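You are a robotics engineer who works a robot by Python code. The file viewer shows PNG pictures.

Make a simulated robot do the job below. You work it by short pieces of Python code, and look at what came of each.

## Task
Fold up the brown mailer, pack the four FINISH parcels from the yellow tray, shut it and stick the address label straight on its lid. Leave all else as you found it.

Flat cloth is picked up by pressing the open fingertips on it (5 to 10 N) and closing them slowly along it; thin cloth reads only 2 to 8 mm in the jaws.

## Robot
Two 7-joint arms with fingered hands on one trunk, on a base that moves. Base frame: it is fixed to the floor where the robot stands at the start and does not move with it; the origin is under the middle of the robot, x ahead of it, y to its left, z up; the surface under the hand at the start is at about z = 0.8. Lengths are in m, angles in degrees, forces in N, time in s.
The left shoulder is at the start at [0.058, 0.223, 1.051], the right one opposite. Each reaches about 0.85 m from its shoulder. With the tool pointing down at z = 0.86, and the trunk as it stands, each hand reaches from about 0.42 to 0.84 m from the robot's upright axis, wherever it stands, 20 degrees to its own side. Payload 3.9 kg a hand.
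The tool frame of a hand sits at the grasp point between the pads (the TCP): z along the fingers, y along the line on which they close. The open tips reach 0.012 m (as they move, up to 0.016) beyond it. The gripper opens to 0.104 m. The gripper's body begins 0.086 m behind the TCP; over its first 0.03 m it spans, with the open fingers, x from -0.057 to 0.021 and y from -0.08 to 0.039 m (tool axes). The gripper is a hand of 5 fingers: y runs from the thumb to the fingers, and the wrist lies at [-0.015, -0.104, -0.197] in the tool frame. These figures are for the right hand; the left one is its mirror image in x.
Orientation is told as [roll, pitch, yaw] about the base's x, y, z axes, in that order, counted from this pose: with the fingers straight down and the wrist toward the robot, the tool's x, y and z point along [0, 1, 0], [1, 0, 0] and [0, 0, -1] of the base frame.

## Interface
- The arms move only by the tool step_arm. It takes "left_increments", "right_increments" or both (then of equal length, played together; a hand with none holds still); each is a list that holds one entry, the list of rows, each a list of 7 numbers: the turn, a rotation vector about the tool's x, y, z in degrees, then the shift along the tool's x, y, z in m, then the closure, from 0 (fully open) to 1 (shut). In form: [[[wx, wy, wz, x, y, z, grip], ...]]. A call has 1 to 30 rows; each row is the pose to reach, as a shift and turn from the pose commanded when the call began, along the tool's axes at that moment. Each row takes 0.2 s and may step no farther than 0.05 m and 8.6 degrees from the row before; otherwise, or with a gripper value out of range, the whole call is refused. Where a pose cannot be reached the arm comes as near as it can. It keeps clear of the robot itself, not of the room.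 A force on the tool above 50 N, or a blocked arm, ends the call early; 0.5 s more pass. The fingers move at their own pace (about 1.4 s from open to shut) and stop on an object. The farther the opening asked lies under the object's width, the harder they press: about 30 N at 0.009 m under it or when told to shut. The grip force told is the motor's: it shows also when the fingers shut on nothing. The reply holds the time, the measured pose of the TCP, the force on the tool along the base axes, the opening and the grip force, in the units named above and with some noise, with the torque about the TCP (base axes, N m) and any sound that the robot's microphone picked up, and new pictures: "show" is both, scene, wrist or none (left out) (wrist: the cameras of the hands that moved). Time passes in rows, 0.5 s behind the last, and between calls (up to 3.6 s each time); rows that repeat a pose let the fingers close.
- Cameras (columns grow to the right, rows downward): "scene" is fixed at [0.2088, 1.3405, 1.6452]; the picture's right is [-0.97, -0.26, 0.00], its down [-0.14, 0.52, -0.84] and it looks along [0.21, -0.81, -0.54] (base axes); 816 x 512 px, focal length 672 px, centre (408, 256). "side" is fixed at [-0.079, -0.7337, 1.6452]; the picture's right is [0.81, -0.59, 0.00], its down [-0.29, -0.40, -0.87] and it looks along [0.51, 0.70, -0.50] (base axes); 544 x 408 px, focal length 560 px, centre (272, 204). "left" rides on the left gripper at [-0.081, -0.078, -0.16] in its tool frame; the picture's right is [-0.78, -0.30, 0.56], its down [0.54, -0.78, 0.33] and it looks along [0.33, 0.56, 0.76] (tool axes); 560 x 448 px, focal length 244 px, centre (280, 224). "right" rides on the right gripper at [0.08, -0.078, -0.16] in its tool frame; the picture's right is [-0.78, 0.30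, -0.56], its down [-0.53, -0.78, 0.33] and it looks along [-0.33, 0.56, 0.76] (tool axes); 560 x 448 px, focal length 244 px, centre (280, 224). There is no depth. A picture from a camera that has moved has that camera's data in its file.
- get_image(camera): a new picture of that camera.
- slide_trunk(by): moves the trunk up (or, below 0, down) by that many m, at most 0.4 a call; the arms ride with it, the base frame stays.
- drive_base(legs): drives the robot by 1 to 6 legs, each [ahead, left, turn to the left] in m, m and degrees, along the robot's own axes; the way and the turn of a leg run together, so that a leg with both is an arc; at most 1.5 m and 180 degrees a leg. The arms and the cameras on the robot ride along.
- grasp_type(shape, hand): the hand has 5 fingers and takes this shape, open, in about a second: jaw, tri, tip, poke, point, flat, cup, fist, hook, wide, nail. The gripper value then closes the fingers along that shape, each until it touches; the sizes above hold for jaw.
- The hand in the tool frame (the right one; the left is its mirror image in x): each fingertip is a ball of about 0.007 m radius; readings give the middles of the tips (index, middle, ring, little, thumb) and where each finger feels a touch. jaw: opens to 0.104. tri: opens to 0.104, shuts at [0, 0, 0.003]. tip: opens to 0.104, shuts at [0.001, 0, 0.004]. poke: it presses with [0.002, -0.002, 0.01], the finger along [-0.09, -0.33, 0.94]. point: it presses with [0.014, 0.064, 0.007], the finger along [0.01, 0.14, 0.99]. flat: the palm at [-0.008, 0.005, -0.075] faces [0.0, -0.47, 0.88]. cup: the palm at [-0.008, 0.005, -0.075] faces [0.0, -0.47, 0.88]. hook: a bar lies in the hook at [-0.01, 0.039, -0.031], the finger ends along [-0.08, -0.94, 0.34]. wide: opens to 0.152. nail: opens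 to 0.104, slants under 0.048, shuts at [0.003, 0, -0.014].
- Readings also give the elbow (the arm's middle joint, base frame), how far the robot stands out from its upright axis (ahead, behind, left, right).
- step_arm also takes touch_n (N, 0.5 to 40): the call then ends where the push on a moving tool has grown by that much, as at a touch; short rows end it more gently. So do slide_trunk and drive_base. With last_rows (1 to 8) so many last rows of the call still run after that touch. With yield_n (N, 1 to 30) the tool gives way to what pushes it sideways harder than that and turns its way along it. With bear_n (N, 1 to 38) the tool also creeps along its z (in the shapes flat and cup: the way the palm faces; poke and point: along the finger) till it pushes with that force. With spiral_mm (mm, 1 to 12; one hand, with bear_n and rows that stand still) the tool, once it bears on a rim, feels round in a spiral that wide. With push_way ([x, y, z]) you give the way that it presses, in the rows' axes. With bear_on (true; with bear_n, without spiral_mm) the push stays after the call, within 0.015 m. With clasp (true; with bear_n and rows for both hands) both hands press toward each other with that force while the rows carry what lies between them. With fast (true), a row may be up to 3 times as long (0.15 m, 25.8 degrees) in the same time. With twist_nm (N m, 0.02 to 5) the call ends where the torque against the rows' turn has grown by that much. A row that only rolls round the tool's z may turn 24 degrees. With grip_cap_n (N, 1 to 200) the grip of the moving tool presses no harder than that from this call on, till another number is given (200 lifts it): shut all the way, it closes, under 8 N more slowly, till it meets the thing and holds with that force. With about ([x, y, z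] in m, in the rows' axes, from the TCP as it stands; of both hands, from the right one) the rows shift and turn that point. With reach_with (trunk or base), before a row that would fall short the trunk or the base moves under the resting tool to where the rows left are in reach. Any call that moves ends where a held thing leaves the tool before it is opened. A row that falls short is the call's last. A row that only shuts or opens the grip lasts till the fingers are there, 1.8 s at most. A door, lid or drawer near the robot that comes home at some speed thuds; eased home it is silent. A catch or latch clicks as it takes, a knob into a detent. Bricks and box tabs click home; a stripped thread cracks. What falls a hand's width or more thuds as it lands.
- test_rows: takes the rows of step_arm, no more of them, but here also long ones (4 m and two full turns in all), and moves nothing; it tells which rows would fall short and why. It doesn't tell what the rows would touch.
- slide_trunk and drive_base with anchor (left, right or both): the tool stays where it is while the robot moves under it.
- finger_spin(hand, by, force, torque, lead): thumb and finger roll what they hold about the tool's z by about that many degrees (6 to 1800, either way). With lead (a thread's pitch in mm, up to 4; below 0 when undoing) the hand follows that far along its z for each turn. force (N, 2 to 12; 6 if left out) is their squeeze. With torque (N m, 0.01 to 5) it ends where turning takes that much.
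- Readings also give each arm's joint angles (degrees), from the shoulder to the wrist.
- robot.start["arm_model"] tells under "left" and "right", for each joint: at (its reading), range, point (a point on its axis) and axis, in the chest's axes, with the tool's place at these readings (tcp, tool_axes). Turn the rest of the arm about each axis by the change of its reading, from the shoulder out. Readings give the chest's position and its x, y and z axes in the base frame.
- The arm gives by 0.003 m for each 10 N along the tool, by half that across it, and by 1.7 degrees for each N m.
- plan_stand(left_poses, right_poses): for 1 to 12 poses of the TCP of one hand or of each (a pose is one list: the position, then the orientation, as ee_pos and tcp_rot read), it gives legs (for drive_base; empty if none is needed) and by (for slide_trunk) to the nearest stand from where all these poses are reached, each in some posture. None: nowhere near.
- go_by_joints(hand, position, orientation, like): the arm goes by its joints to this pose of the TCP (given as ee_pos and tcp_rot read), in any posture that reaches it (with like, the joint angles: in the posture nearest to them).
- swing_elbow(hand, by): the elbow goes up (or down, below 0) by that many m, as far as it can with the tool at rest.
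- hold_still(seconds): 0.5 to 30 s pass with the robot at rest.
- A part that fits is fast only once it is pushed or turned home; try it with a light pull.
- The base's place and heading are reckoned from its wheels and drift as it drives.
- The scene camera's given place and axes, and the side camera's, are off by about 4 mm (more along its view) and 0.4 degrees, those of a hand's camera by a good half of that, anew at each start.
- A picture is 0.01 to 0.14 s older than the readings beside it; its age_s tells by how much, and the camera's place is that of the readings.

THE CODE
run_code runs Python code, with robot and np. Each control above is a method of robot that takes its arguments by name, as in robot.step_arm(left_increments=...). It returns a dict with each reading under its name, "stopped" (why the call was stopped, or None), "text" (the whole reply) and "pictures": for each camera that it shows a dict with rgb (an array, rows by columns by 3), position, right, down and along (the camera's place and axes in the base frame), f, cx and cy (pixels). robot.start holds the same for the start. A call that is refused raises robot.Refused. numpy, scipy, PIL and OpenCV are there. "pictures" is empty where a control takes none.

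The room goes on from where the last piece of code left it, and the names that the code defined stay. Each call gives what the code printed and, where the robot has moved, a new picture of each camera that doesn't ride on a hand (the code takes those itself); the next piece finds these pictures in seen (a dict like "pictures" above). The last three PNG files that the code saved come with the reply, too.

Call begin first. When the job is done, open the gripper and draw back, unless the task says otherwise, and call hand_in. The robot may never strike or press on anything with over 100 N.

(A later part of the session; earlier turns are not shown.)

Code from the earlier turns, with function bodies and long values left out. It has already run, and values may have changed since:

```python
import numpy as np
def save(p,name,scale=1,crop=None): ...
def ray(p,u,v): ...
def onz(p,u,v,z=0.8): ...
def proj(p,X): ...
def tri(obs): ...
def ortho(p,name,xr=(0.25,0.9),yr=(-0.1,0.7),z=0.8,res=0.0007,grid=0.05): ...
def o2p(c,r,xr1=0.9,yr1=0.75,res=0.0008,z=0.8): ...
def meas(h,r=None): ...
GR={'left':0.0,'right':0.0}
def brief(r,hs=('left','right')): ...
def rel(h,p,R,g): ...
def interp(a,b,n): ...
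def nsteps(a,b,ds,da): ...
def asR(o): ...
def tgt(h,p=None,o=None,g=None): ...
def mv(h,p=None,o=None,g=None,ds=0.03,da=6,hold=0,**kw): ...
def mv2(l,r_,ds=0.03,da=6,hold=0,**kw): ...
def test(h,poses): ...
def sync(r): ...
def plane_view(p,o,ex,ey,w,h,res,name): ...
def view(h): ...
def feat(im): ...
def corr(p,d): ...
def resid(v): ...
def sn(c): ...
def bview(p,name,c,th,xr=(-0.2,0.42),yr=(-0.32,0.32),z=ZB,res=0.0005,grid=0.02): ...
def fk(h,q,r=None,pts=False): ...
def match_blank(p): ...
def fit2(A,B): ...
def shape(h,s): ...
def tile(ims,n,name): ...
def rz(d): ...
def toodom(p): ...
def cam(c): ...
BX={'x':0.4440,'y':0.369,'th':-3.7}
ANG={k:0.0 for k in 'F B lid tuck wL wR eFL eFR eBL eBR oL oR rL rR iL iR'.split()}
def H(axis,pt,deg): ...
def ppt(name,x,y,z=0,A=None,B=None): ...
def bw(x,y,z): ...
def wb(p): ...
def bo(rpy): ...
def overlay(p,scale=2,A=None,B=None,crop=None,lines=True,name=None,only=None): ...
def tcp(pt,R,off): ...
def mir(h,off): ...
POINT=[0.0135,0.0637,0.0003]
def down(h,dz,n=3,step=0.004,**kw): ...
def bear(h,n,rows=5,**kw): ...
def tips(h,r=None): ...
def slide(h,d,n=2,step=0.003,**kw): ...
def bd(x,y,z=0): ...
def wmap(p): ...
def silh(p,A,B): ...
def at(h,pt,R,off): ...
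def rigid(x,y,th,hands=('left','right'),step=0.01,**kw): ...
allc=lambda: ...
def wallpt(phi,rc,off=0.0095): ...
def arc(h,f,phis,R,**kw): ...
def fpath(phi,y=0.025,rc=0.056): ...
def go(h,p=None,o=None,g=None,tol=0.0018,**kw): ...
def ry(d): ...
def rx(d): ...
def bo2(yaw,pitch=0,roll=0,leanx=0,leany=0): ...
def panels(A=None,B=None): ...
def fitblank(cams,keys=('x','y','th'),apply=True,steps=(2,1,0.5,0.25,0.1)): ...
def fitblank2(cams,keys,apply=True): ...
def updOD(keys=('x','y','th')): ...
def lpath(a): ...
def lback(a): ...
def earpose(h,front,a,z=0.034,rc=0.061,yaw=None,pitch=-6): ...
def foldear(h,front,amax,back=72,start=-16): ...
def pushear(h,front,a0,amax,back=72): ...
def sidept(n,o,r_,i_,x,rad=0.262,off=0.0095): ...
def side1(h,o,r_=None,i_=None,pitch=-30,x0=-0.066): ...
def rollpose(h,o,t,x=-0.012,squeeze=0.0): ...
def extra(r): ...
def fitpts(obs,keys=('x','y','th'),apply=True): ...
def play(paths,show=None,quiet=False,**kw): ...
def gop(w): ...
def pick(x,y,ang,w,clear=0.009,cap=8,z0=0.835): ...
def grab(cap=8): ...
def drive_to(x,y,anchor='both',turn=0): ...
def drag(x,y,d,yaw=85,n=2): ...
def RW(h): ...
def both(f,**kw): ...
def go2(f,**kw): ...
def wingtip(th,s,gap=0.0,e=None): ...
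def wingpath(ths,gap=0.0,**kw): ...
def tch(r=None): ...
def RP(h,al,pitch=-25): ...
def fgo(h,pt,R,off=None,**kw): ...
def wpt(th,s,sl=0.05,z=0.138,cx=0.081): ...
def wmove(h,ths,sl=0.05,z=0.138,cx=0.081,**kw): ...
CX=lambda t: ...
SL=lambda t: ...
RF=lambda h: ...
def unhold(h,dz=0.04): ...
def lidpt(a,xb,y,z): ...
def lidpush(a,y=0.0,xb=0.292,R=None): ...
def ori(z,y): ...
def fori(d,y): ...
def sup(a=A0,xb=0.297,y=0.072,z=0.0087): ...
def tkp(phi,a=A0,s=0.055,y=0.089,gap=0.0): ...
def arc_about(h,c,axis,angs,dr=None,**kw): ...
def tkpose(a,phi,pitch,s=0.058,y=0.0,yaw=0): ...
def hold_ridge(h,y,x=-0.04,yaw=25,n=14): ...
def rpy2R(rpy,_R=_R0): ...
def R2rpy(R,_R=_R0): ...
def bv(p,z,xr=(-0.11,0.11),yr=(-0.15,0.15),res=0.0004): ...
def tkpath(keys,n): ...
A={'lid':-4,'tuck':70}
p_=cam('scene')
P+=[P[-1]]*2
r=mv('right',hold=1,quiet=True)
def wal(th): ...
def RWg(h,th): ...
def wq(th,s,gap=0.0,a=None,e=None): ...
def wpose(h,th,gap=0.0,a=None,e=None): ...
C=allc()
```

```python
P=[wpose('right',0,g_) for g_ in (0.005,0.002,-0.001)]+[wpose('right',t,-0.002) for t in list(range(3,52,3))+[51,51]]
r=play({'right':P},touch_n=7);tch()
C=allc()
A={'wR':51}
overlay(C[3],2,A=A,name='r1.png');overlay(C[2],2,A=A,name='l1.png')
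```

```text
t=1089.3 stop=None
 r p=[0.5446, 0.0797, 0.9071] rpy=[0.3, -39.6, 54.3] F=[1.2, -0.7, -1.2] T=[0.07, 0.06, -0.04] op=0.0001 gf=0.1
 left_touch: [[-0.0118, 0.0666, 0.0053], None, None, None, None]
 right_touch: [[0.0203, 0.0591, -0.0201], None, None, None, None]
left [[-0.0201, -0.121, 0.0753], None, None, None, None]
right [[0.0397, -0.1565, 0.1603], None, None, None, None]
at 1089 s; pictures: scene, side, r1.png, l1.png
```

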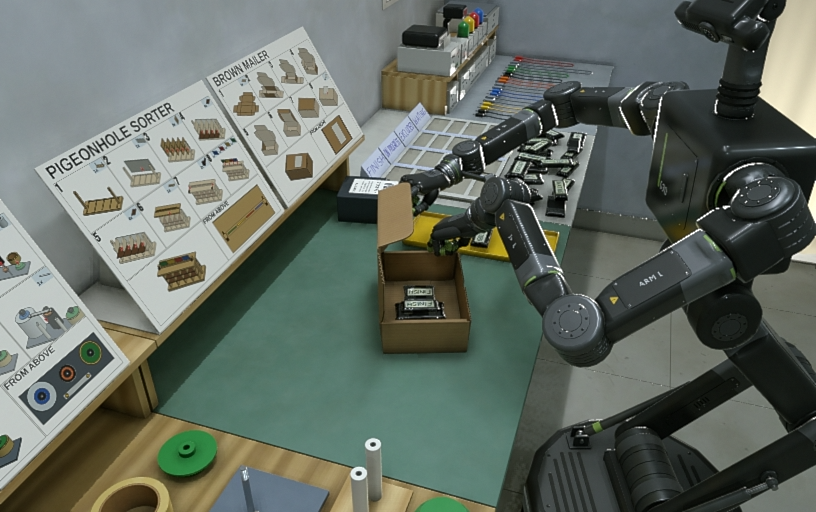

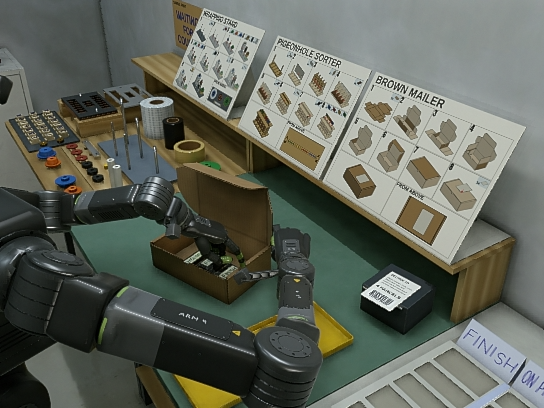

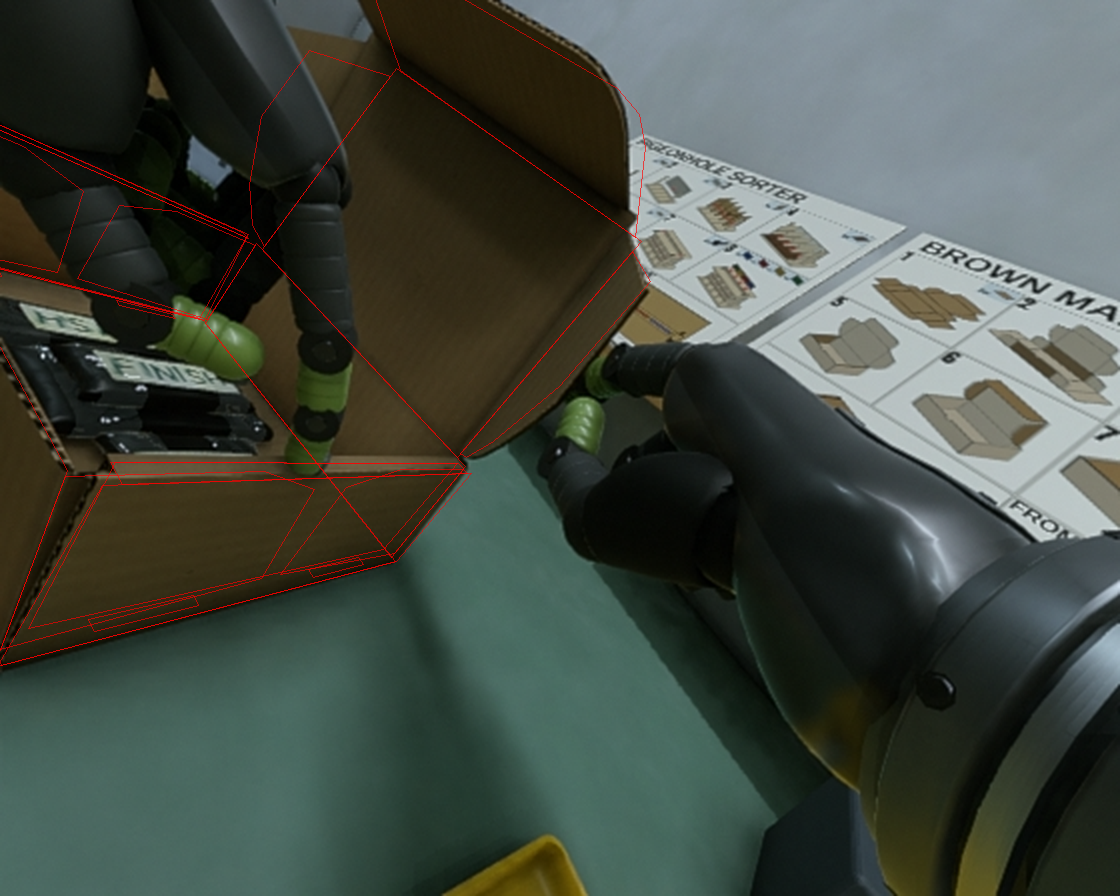

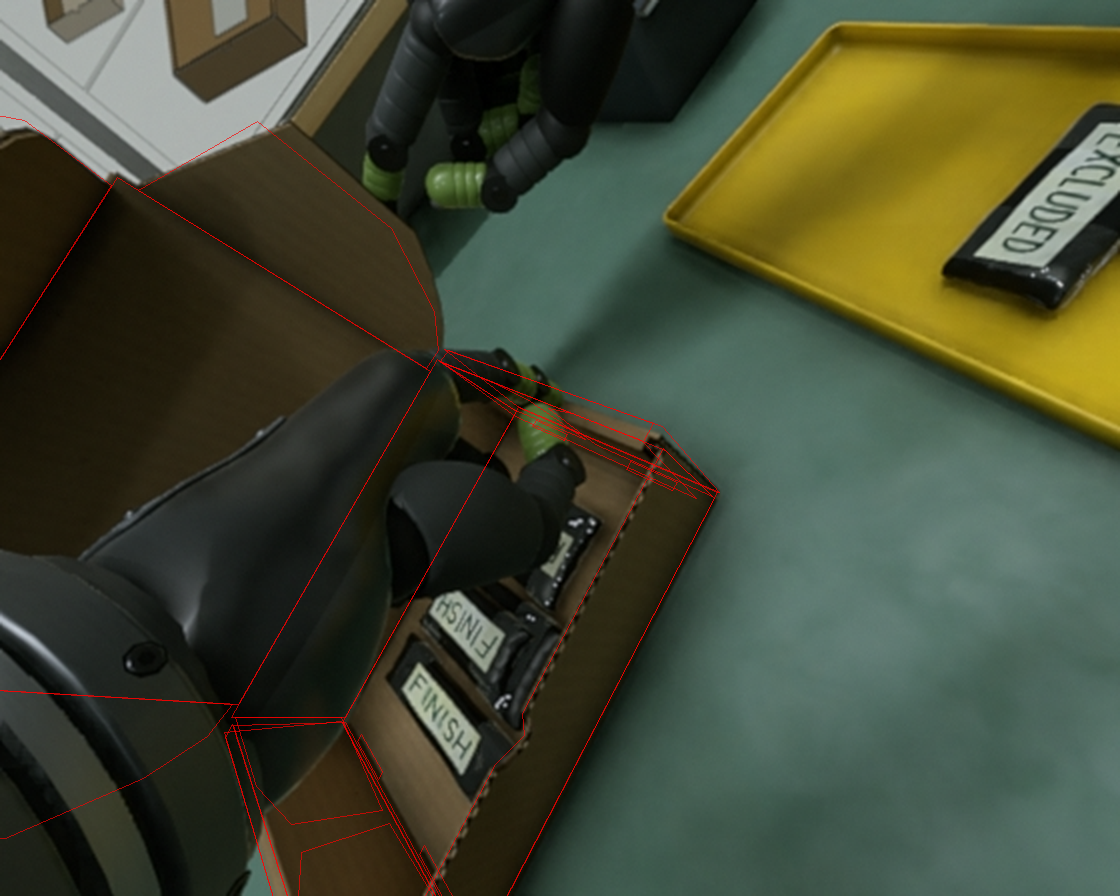

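```python
LA=lambda t: float(np.interp(t,[51,60,90,130],[-3.5,1,-2,-8]))
P=[wpose('right',t,-0.001,LA(t)) for t in list(range(54,111,4))+[110,110]]
r=play({'right':P},touch_n=7);tch()
C=allc()
A={'wR':110,'lid':-5}
overlay(C[3],2,A=A,name='r1.png');overlay(C[2],2,A=A,name='l1.png');overlay(C[0],3,A=A,name='s1.png',crop=(310,130,540,380))
```

```text
t=1093.0 stop=None
 r p=[0.5332, 0.1198, 0.9096] rpy=[0.6, -40.2, 72.5] F=[0.3, -2.4, 0.1] T=[0.12, 0.04, -0.06] op=0.0001 gf=0.2
 left_touch: [[-0.012, 0.0657, 0.0047], None, None, None, None]
 right_touch: [[0.0194, 0.0688, 0.005], None, None, None, None]
left [[-0.0211, -0.1205, 0.0758], None, None, None, None]
right [[0.0411, -0.0938, 0.1503], None, None, None, None]
at 1093 s; pictures: scene, side, r1.png, l1.png, s1.png
```

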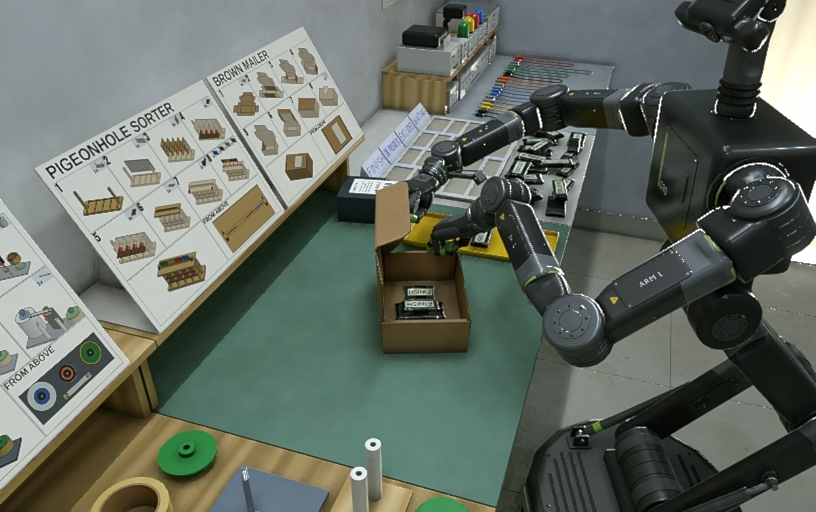

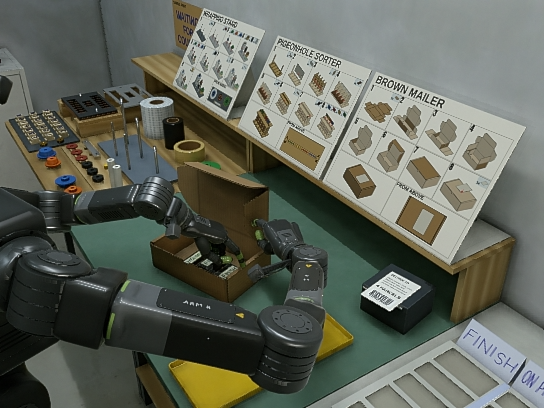

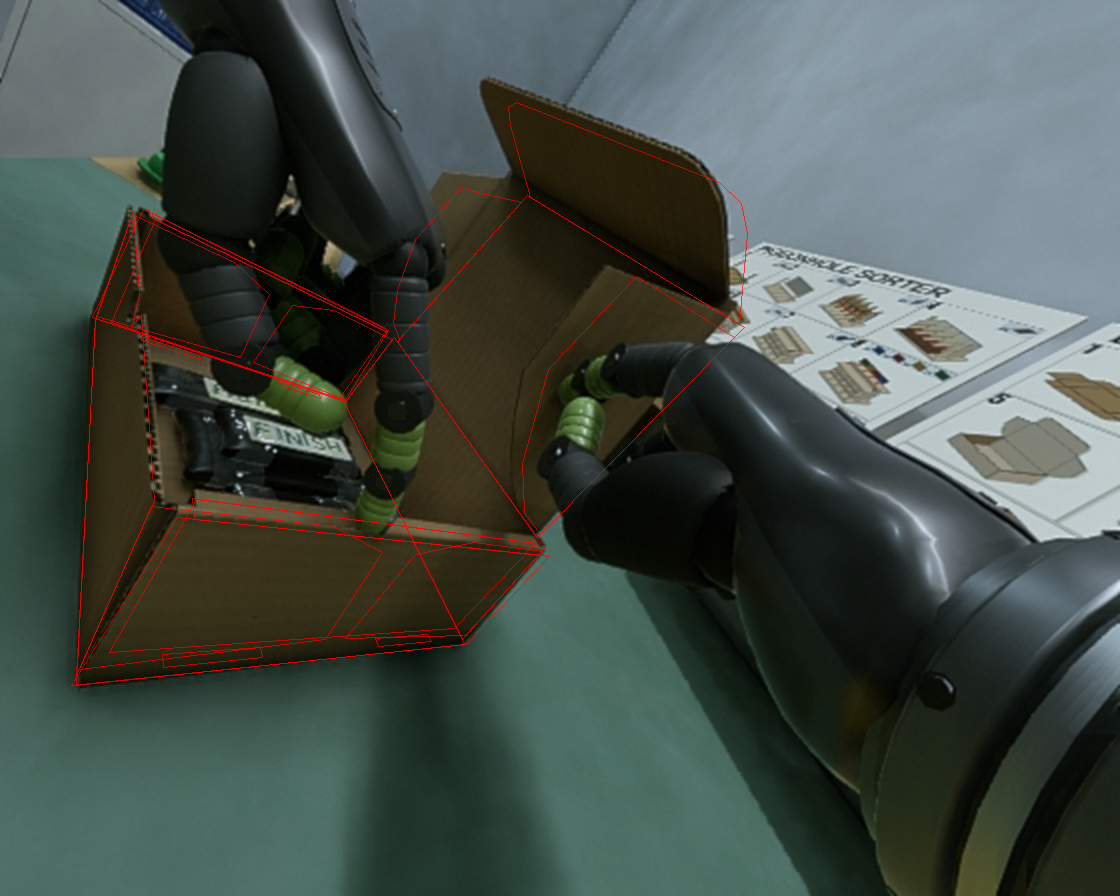

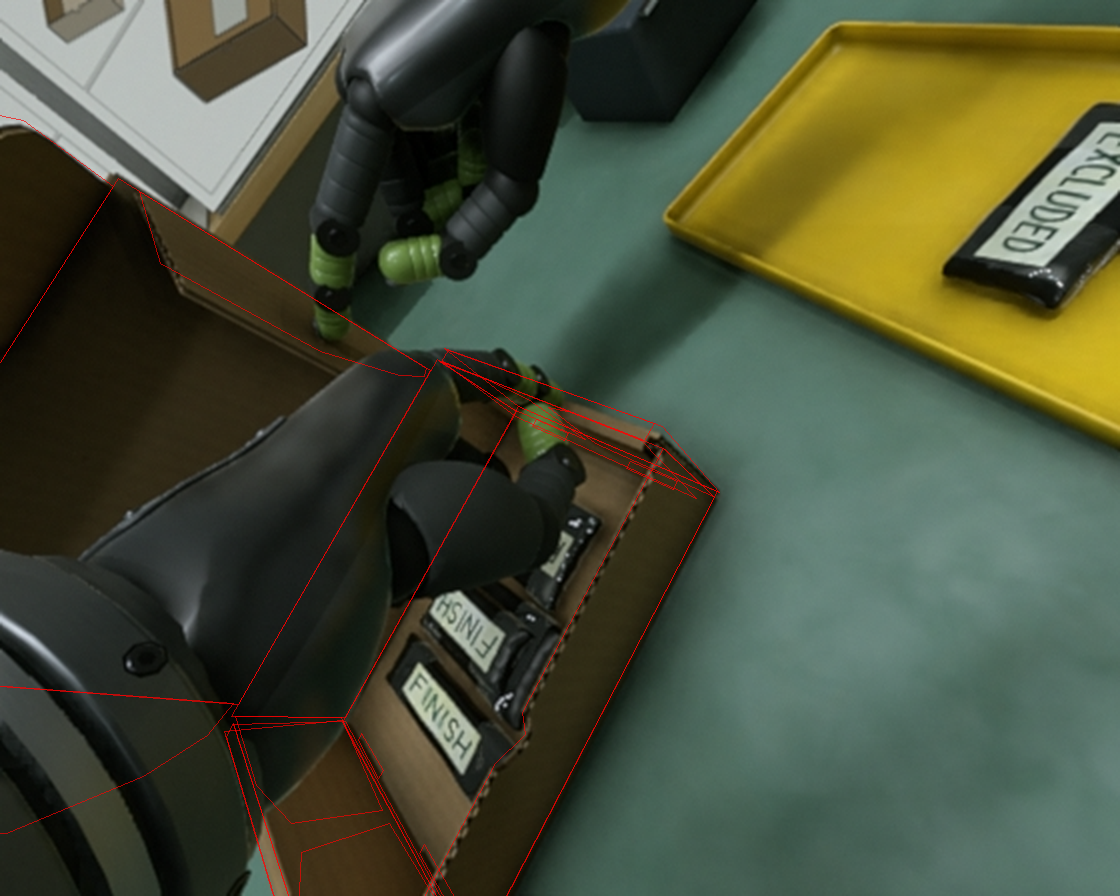

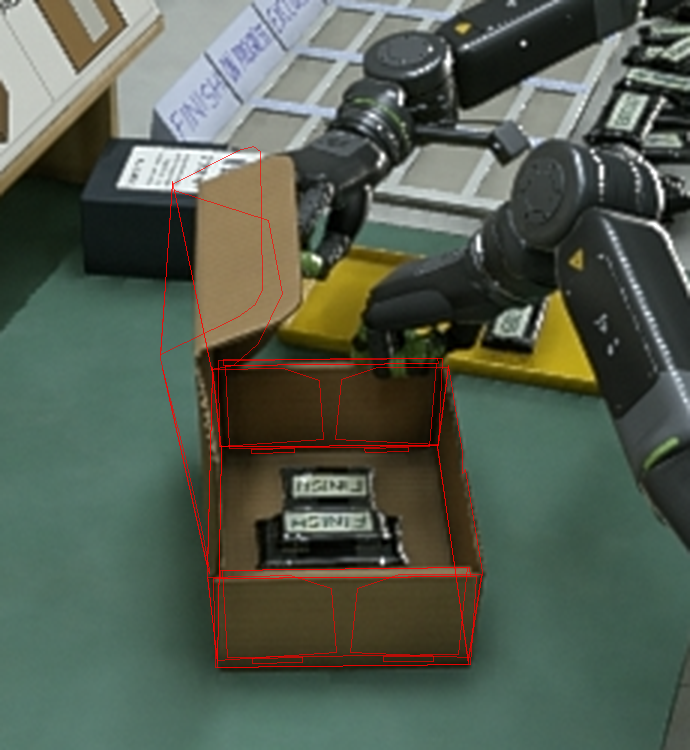

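```python
ANG.update(wR=112,lid=2)
fitpts([(C[3],'wR',(0.279,-0.177,-0.001),(607/2,266/2)),(C[3],'lid',(0.307,-0.112,0),(736/2,303/2)),(C[2],'wR',(0.279,-0.177,0),(180/2,290/2)),(C[0],'lid',(0.307,0.112,0),(310+196/3,130+352/3))],['lid','wR'])
LA2=lambda t: float(np.interp(t,[110,130],[-5,-4]))
P=[wpose('right',t,-0.001,LA2(t)) for t in (113,116,119,122,125,127,127,127,127)]
r=play({'right':P},touch_n=7);tch()
C=allc()
A={'wR':130,'lid':-1}
overlay(C[3],2,A=A,name='r1.png');overlay(C[2],2,A=A,name='l1.png')
P=[wpose('right',t,0.0,-3) for t in (120,112,104,96,88,80,74)]+[wpose('right',74,0.012,-3)]*3
r=play({'right':P});tch()
C2=allc()
A={'wR':90,'lid':0}
overlay(C2[2],2,A=A,name='l2.png')
```

```text
pts {'lid': 2.3511, 'wR': 114.4379} 2.1
t=1095.2 stop=None
 r p=[0.5379, 0.1351, 0.91] rpy=[0.2, -40.4, 76.9] F=[-0.3, -2.4, -0.3] T=[0.09, -0.02, 0.0] op=0.0958 gf=0.1
 left_touch: [[-0.0125, 0.0654, 0.0055], None, None, None, None]
 right_touch: [[0.0106, 0.0687, 0.0053], None, None, None, None]
left [[-0.0219, -0.1208, 0.0751], None, None, None, None]
right [[0.0532, -0.0836, 0.1505], None, None, None, None]
t=1097.2 stop=None
 r p=[0.5411, 0.0797, 0.9095] rpy=[0.1, -40.3, 61.9] F=[-1.4, -0.1, 1.2] T=[0.03, -0.04, 0.01] op=0.0001 gf=0.1
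 left_touch: [[-0.0119, 0.0657, 0.0048], None, None, None, None]
left [[-0.0213, -0.1206, 0.0757], None, None, None, None]
at 1097 s; pictures: scene, side, r1.png, l1.png, l2.png
```

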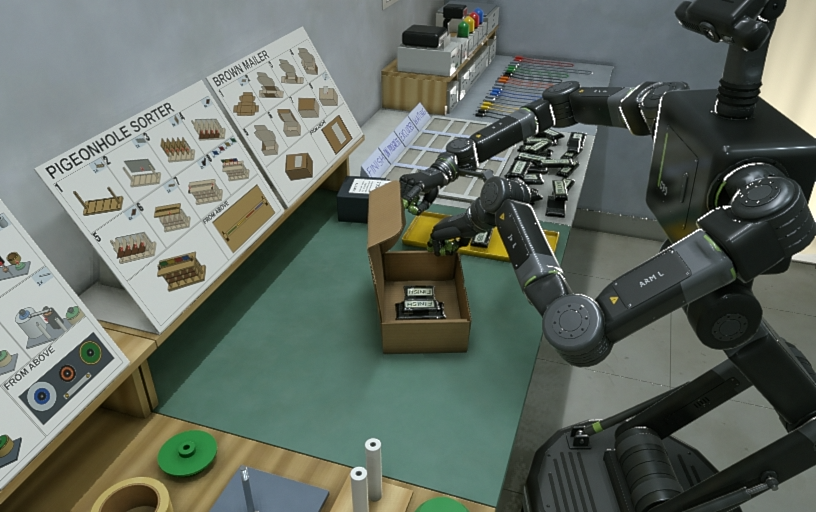

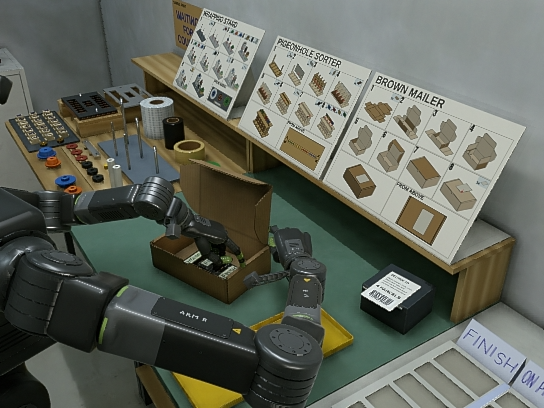

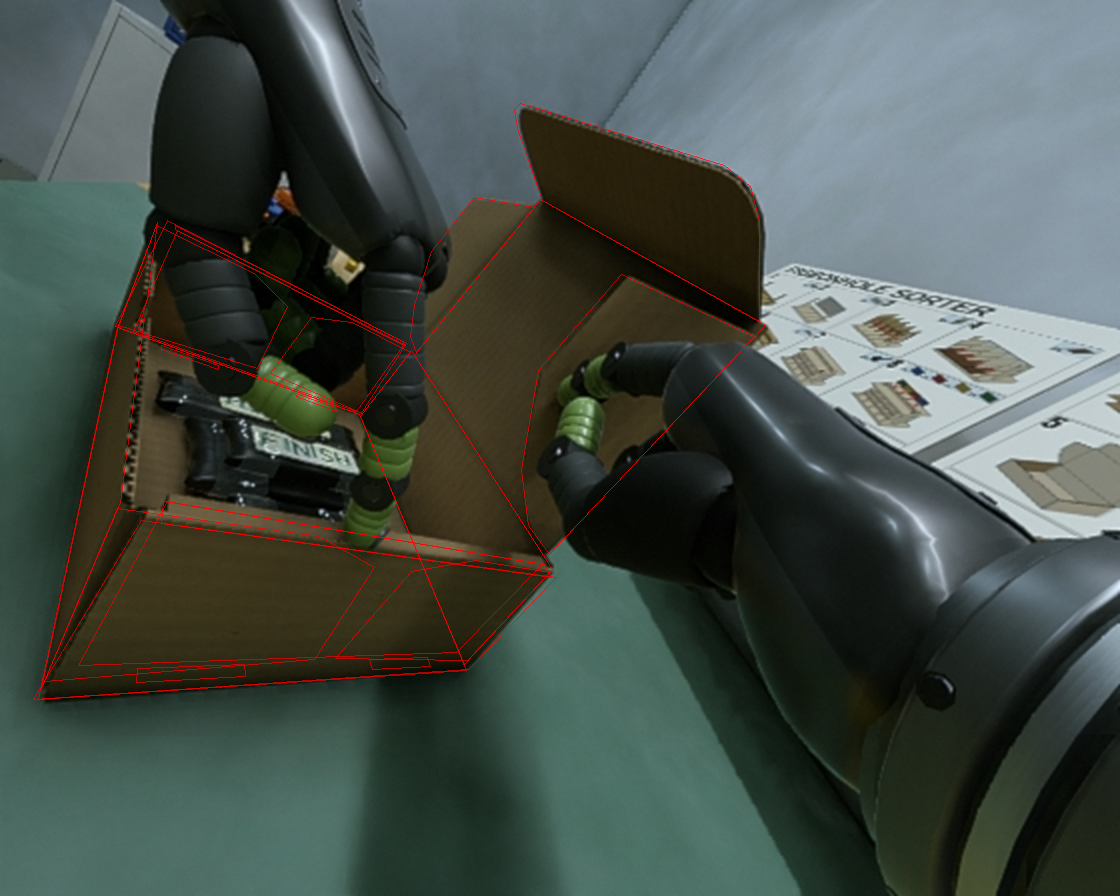

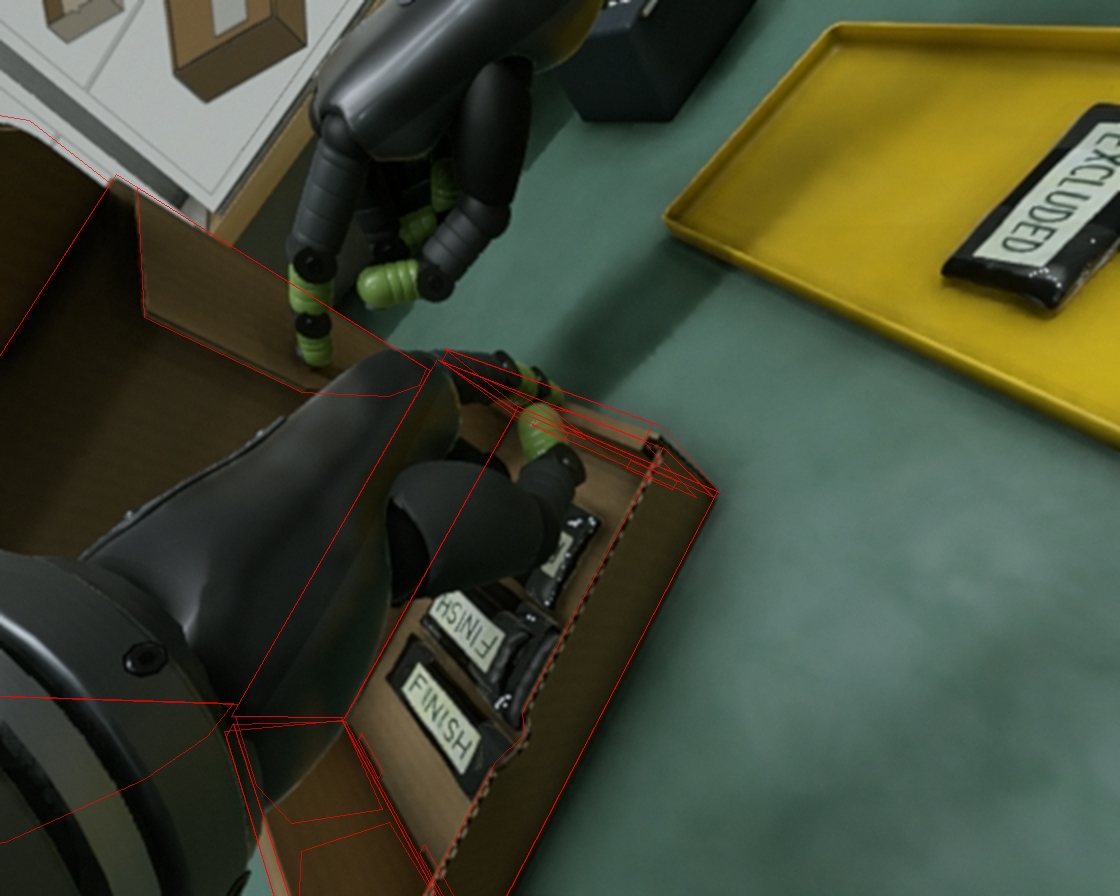

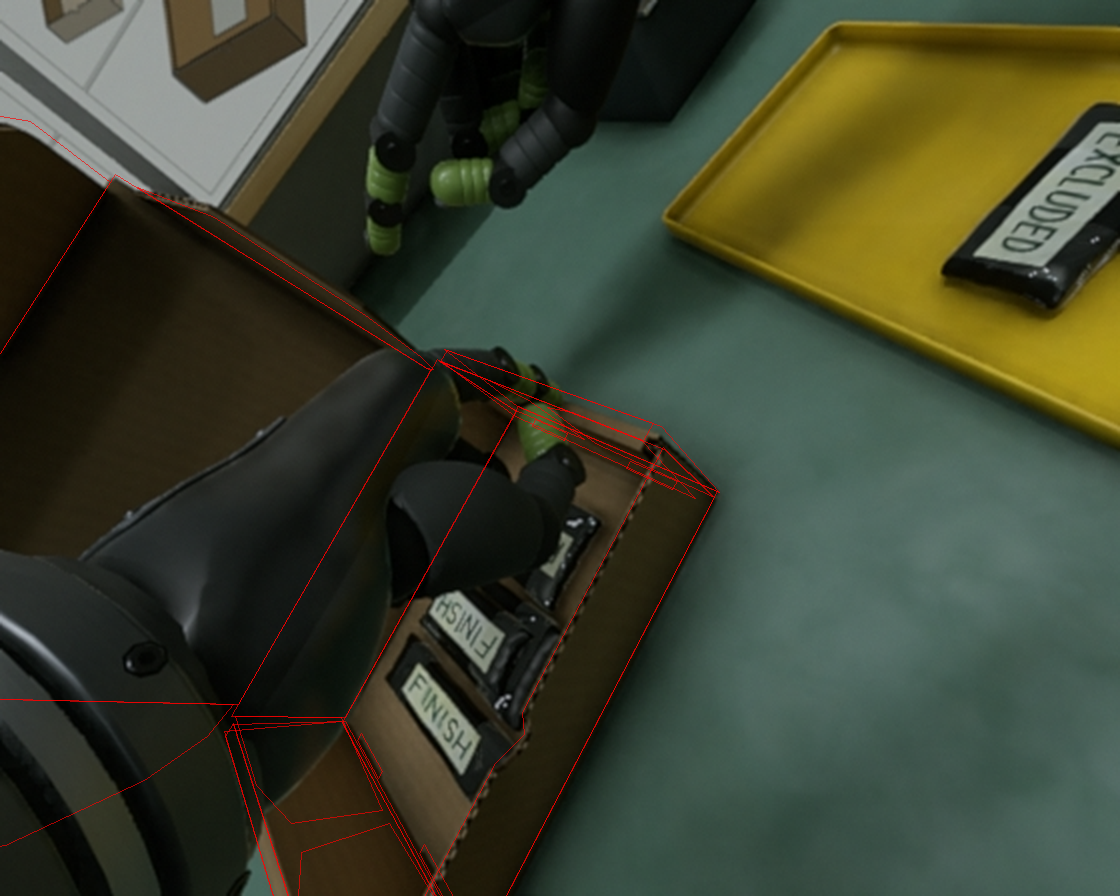

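```python
P=[wpose('right',t,-0.001,-4) for t in (80,88,96,104,112,118,123,127,130,133,134,134,134,134)]
r=play({'right':P},touch_n=7);tch()
P=[wpose('right',t,0.0,-3) for t in (126,118,110,102,94,86,80,74)]+[wpose('right',74,0.012,-3)]*3
r=play({'right':P})
C=allc()
ANG.update(wR=93,lid=-2)
overlay(C[3],2,name='r1.png');overlay(C[2],3,name='l1.png',crop=(0,40,300,240))
```

```text
t=1101.0 stop=None
 r p=[0.5387, 0.1431, 0.91] rpy=[0.2, -40.2, 78.0] F=[-0.2, -2.3, 0.0] T=[0.06, -0.04, -0.02] op=0.0959 gf=0.0
 left_touch: [[-0.0115, 0.0649, 0.0047], None, None, None, None]
 right_touch: [[0.0105, 0.0689, 0.0045], None, None, None, None]
left [[-0.0217, -0.12, 0.0757], None, None, None, None]
right [[0.0551, -0.0761, 0.1511], None, None, None, None]
t=1103.6 stop=None
 r p=[0.5407, 0.0801, 0.9087] rpy=[-0.1, -39.9, 61.9] F=[0.2, 0.8, 0.4] T=[0.01, 0.01, -0.01] op=0.0001 gf=0.1
 left_touch: [[-0.0123, 0.0642, 0.0057], None, None, None, None]
at 1104 s; pictures: scene, side, r1.png, l1.png
```

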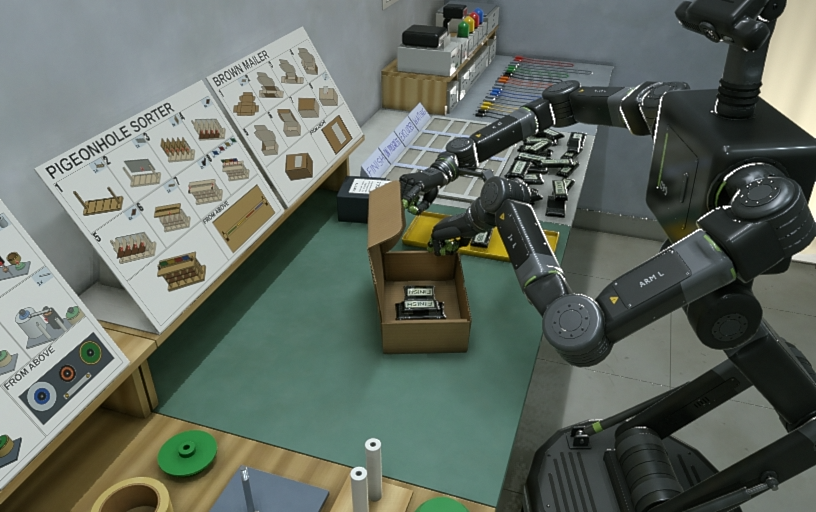

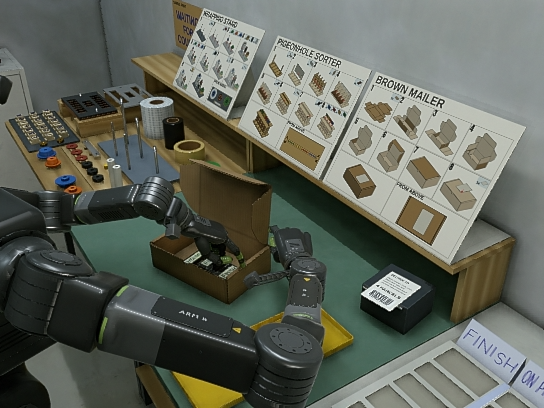

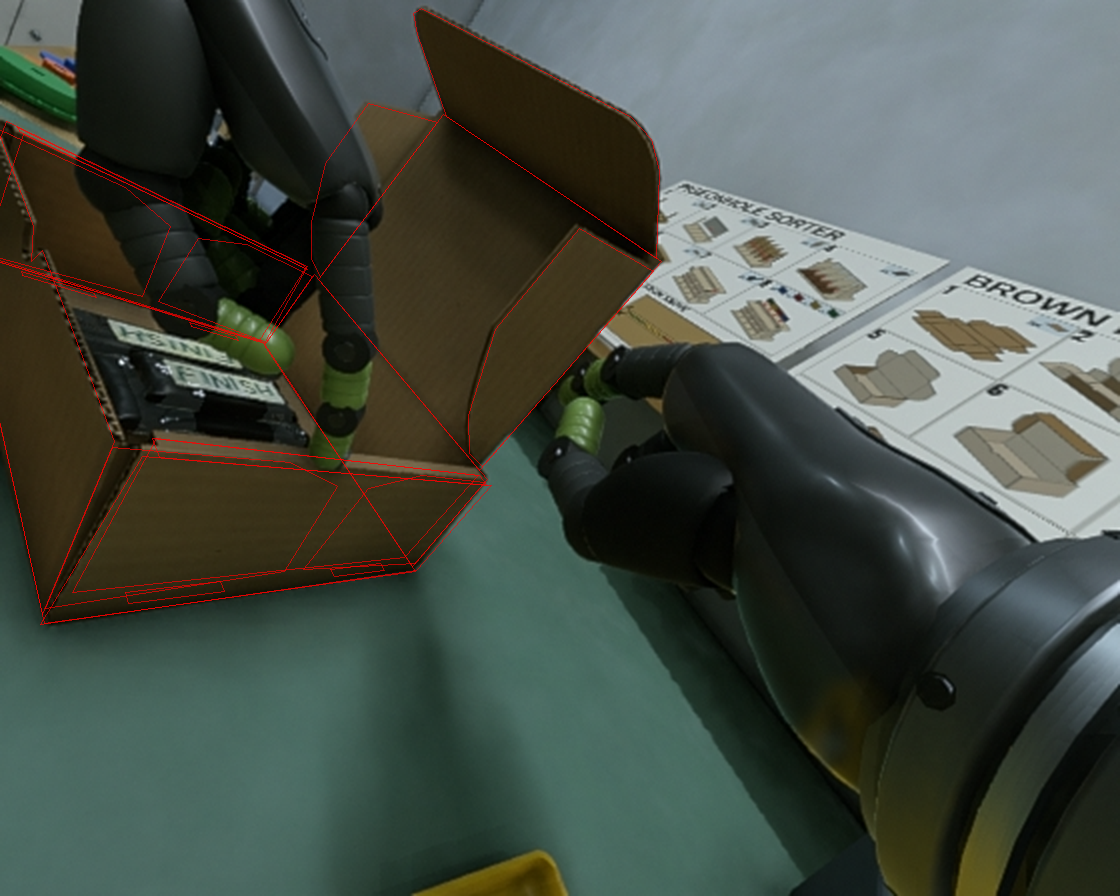

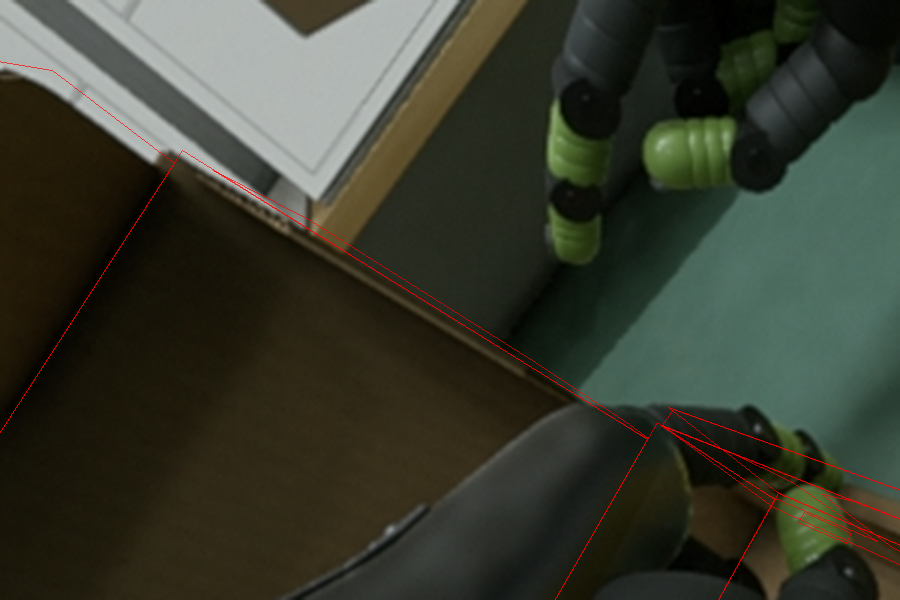

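```python
ANG['wR']=95
unhold('left',0.05)
fgo('left',(-0.04,0.08,0.14),bo2(-38,-10),quiet=True)
fgo('left',(0.0,0.22,0.16),RWg('left',10),quiet=True)
go('left',*wpose('left',10,0.035)[:2],quiet=True)
go('left',*wpose('left',10,0.010)[:2])
fgo('right',(-0.04,-0.15,0.15),bo2(38,-15),quiet=True)
fgo('right',(-0.035,0.0,0.135),bo2(35,0),quiet=True)
hold_ridge('right',0.1185,x=-0.025,yaw=35,n=16)
C=allc()
overlay(C[3],2,name='r1.png');overlay(C[2],2,name='l1.png')
```

```text
t=1114.5 stop=None
 l p=[0.4841, 0.4935, 0.9032] rpy=[-0.1, -40.0, -27.2] F=[-0.5, 0.3, -0.4] T=[-0.03, -0.05, -0.03] op=0.0960 gf=0.1
right [[-0.024, 0.1195, 0.0766], None, None, None, None]
t=1128.2 stop=None
 r p=[0.3836, 0.3089, 0.8769] rpy=[0.4, -2.0, 50.9] F=[-3.1, -4.5, 13.4] T=[0.88, -0.41, 0.06] op=0.0001 gf=0.0
 right_touch: [[0.016, 0.0694, 0.0038], None, None, None, None]
right [[-0.0172, 0.125, 0.0756], None, None, None, None]
at 1129 s; pictures: scene, side, r1.png, l1.png
```

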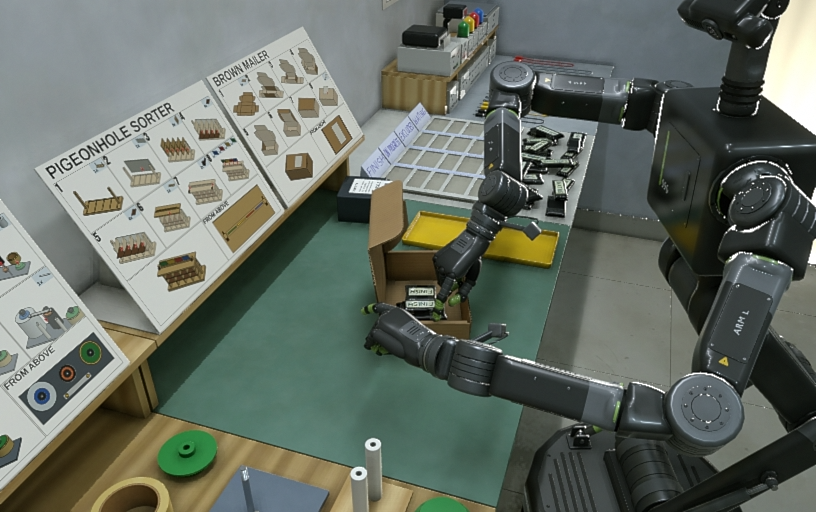

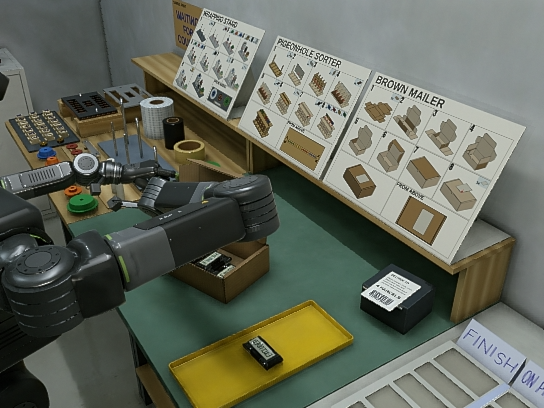

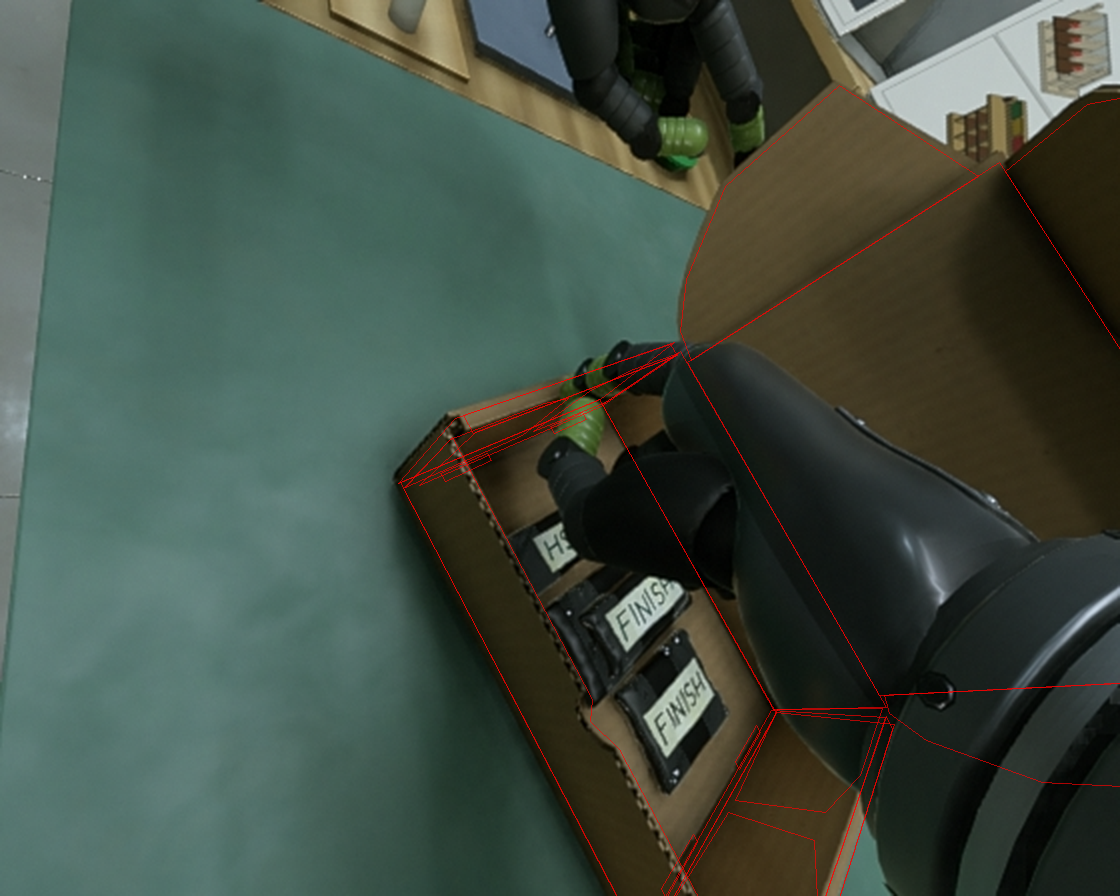

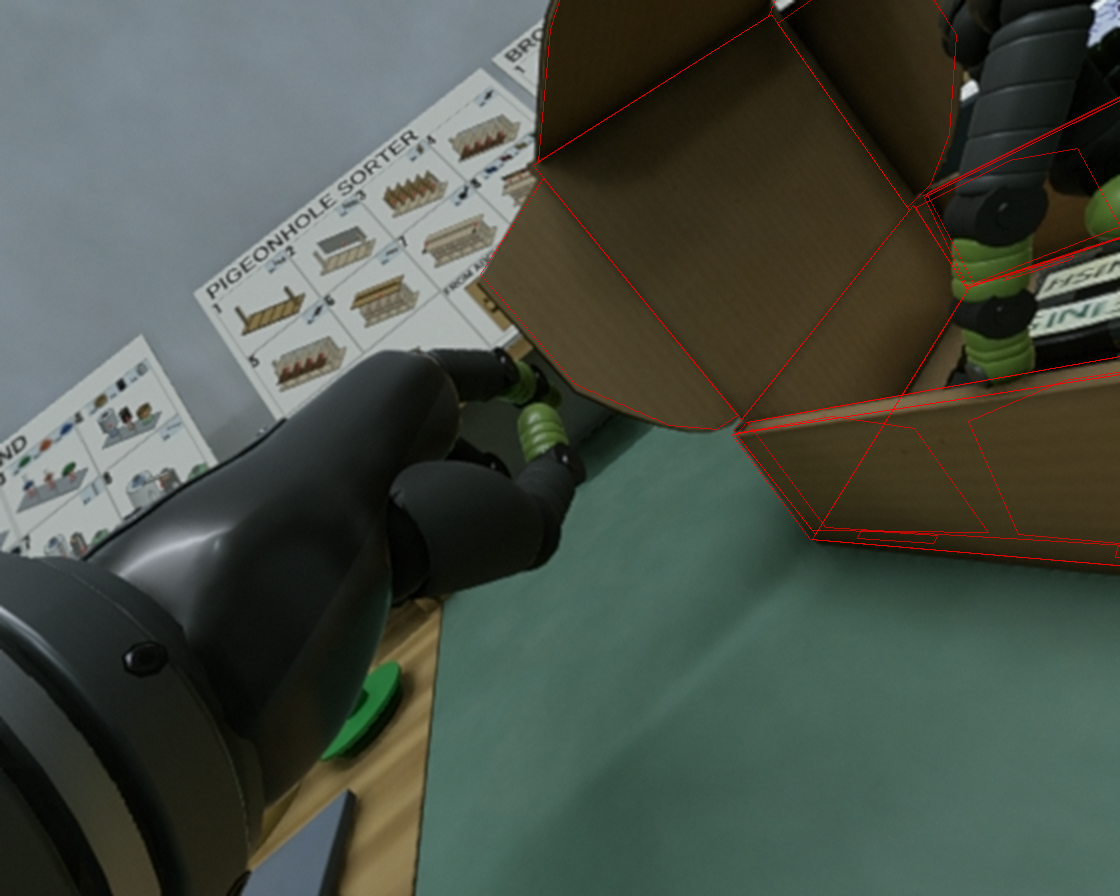

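```python
d_=bd(-0.001,0.003,0);BX['x']+=d_[0];BX['y']+=d_[1]
P=[wpose('left',10,g_) for g_ in (0.005,0.002,-0.001)]+[wpose('left',t,-0.002) for t in list(range(12,52,3))]
r=play({'left':P},touch_n=7);tch()
assert not r['stopped']
p_=cam('left');overlay(p_,2,A={'wL':48,'lid':3},name='l0.png')
P=[wpose('left',t,-0.001,LA(t)) for t in list(range(54,111,4))+[110,110]]
r=play({'left':P},touch_n=7);tch()
C=allc()
A={'wL':113,'lid':2}
overlay(C[3],2,A=A,name='r1.png');overlay(C[2],2,A=A,name='l1.png')
```

```text
t=1132.4 stop=None
 l p=[0.4363, 0.4545, 0.9101] rpy=[0.0, -40.2, -22.5] F=[0.6, 1.4, -1.2] T=[-0.1, 0.04, 0.05] op=0.0000 gf=0.2
 left_touch: [[-0.0211, 0.0586, -0.0218], None, None, None, None]
 right_touch: [[0.0165, 0.0676, 0.0053], None, None, None, None]
left [[0.0376, 0.1589, 0.1646], None, None, None, None]
right [[-0.0197, 0.1211, 0.075], None, None, None, None]
t=1136.0 stop=None
 l p=[0.45, 0.4127, 0.9131] rpy=[0.3, -40.2, -40.9] F=[-0.6, 2.4, 0.4] T=[-0.11, -0.03, 0.0] op=0.0000 gf=0.0
 left_touch: [[-0.0186, 0.0706, 0.0054], None, None, None, None]
 right_touch: [[0.0172, 0.0681, 0.0049], None, None, None, None]
left [[0.0442, 0.0923, 0.1545], None, None, None, None]
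right [[-0.0196, 0.1221, 0.0756], None, None, None, None]
at 1136 s; pictures: scene, side, l0.png, r1.png, l1.png
```

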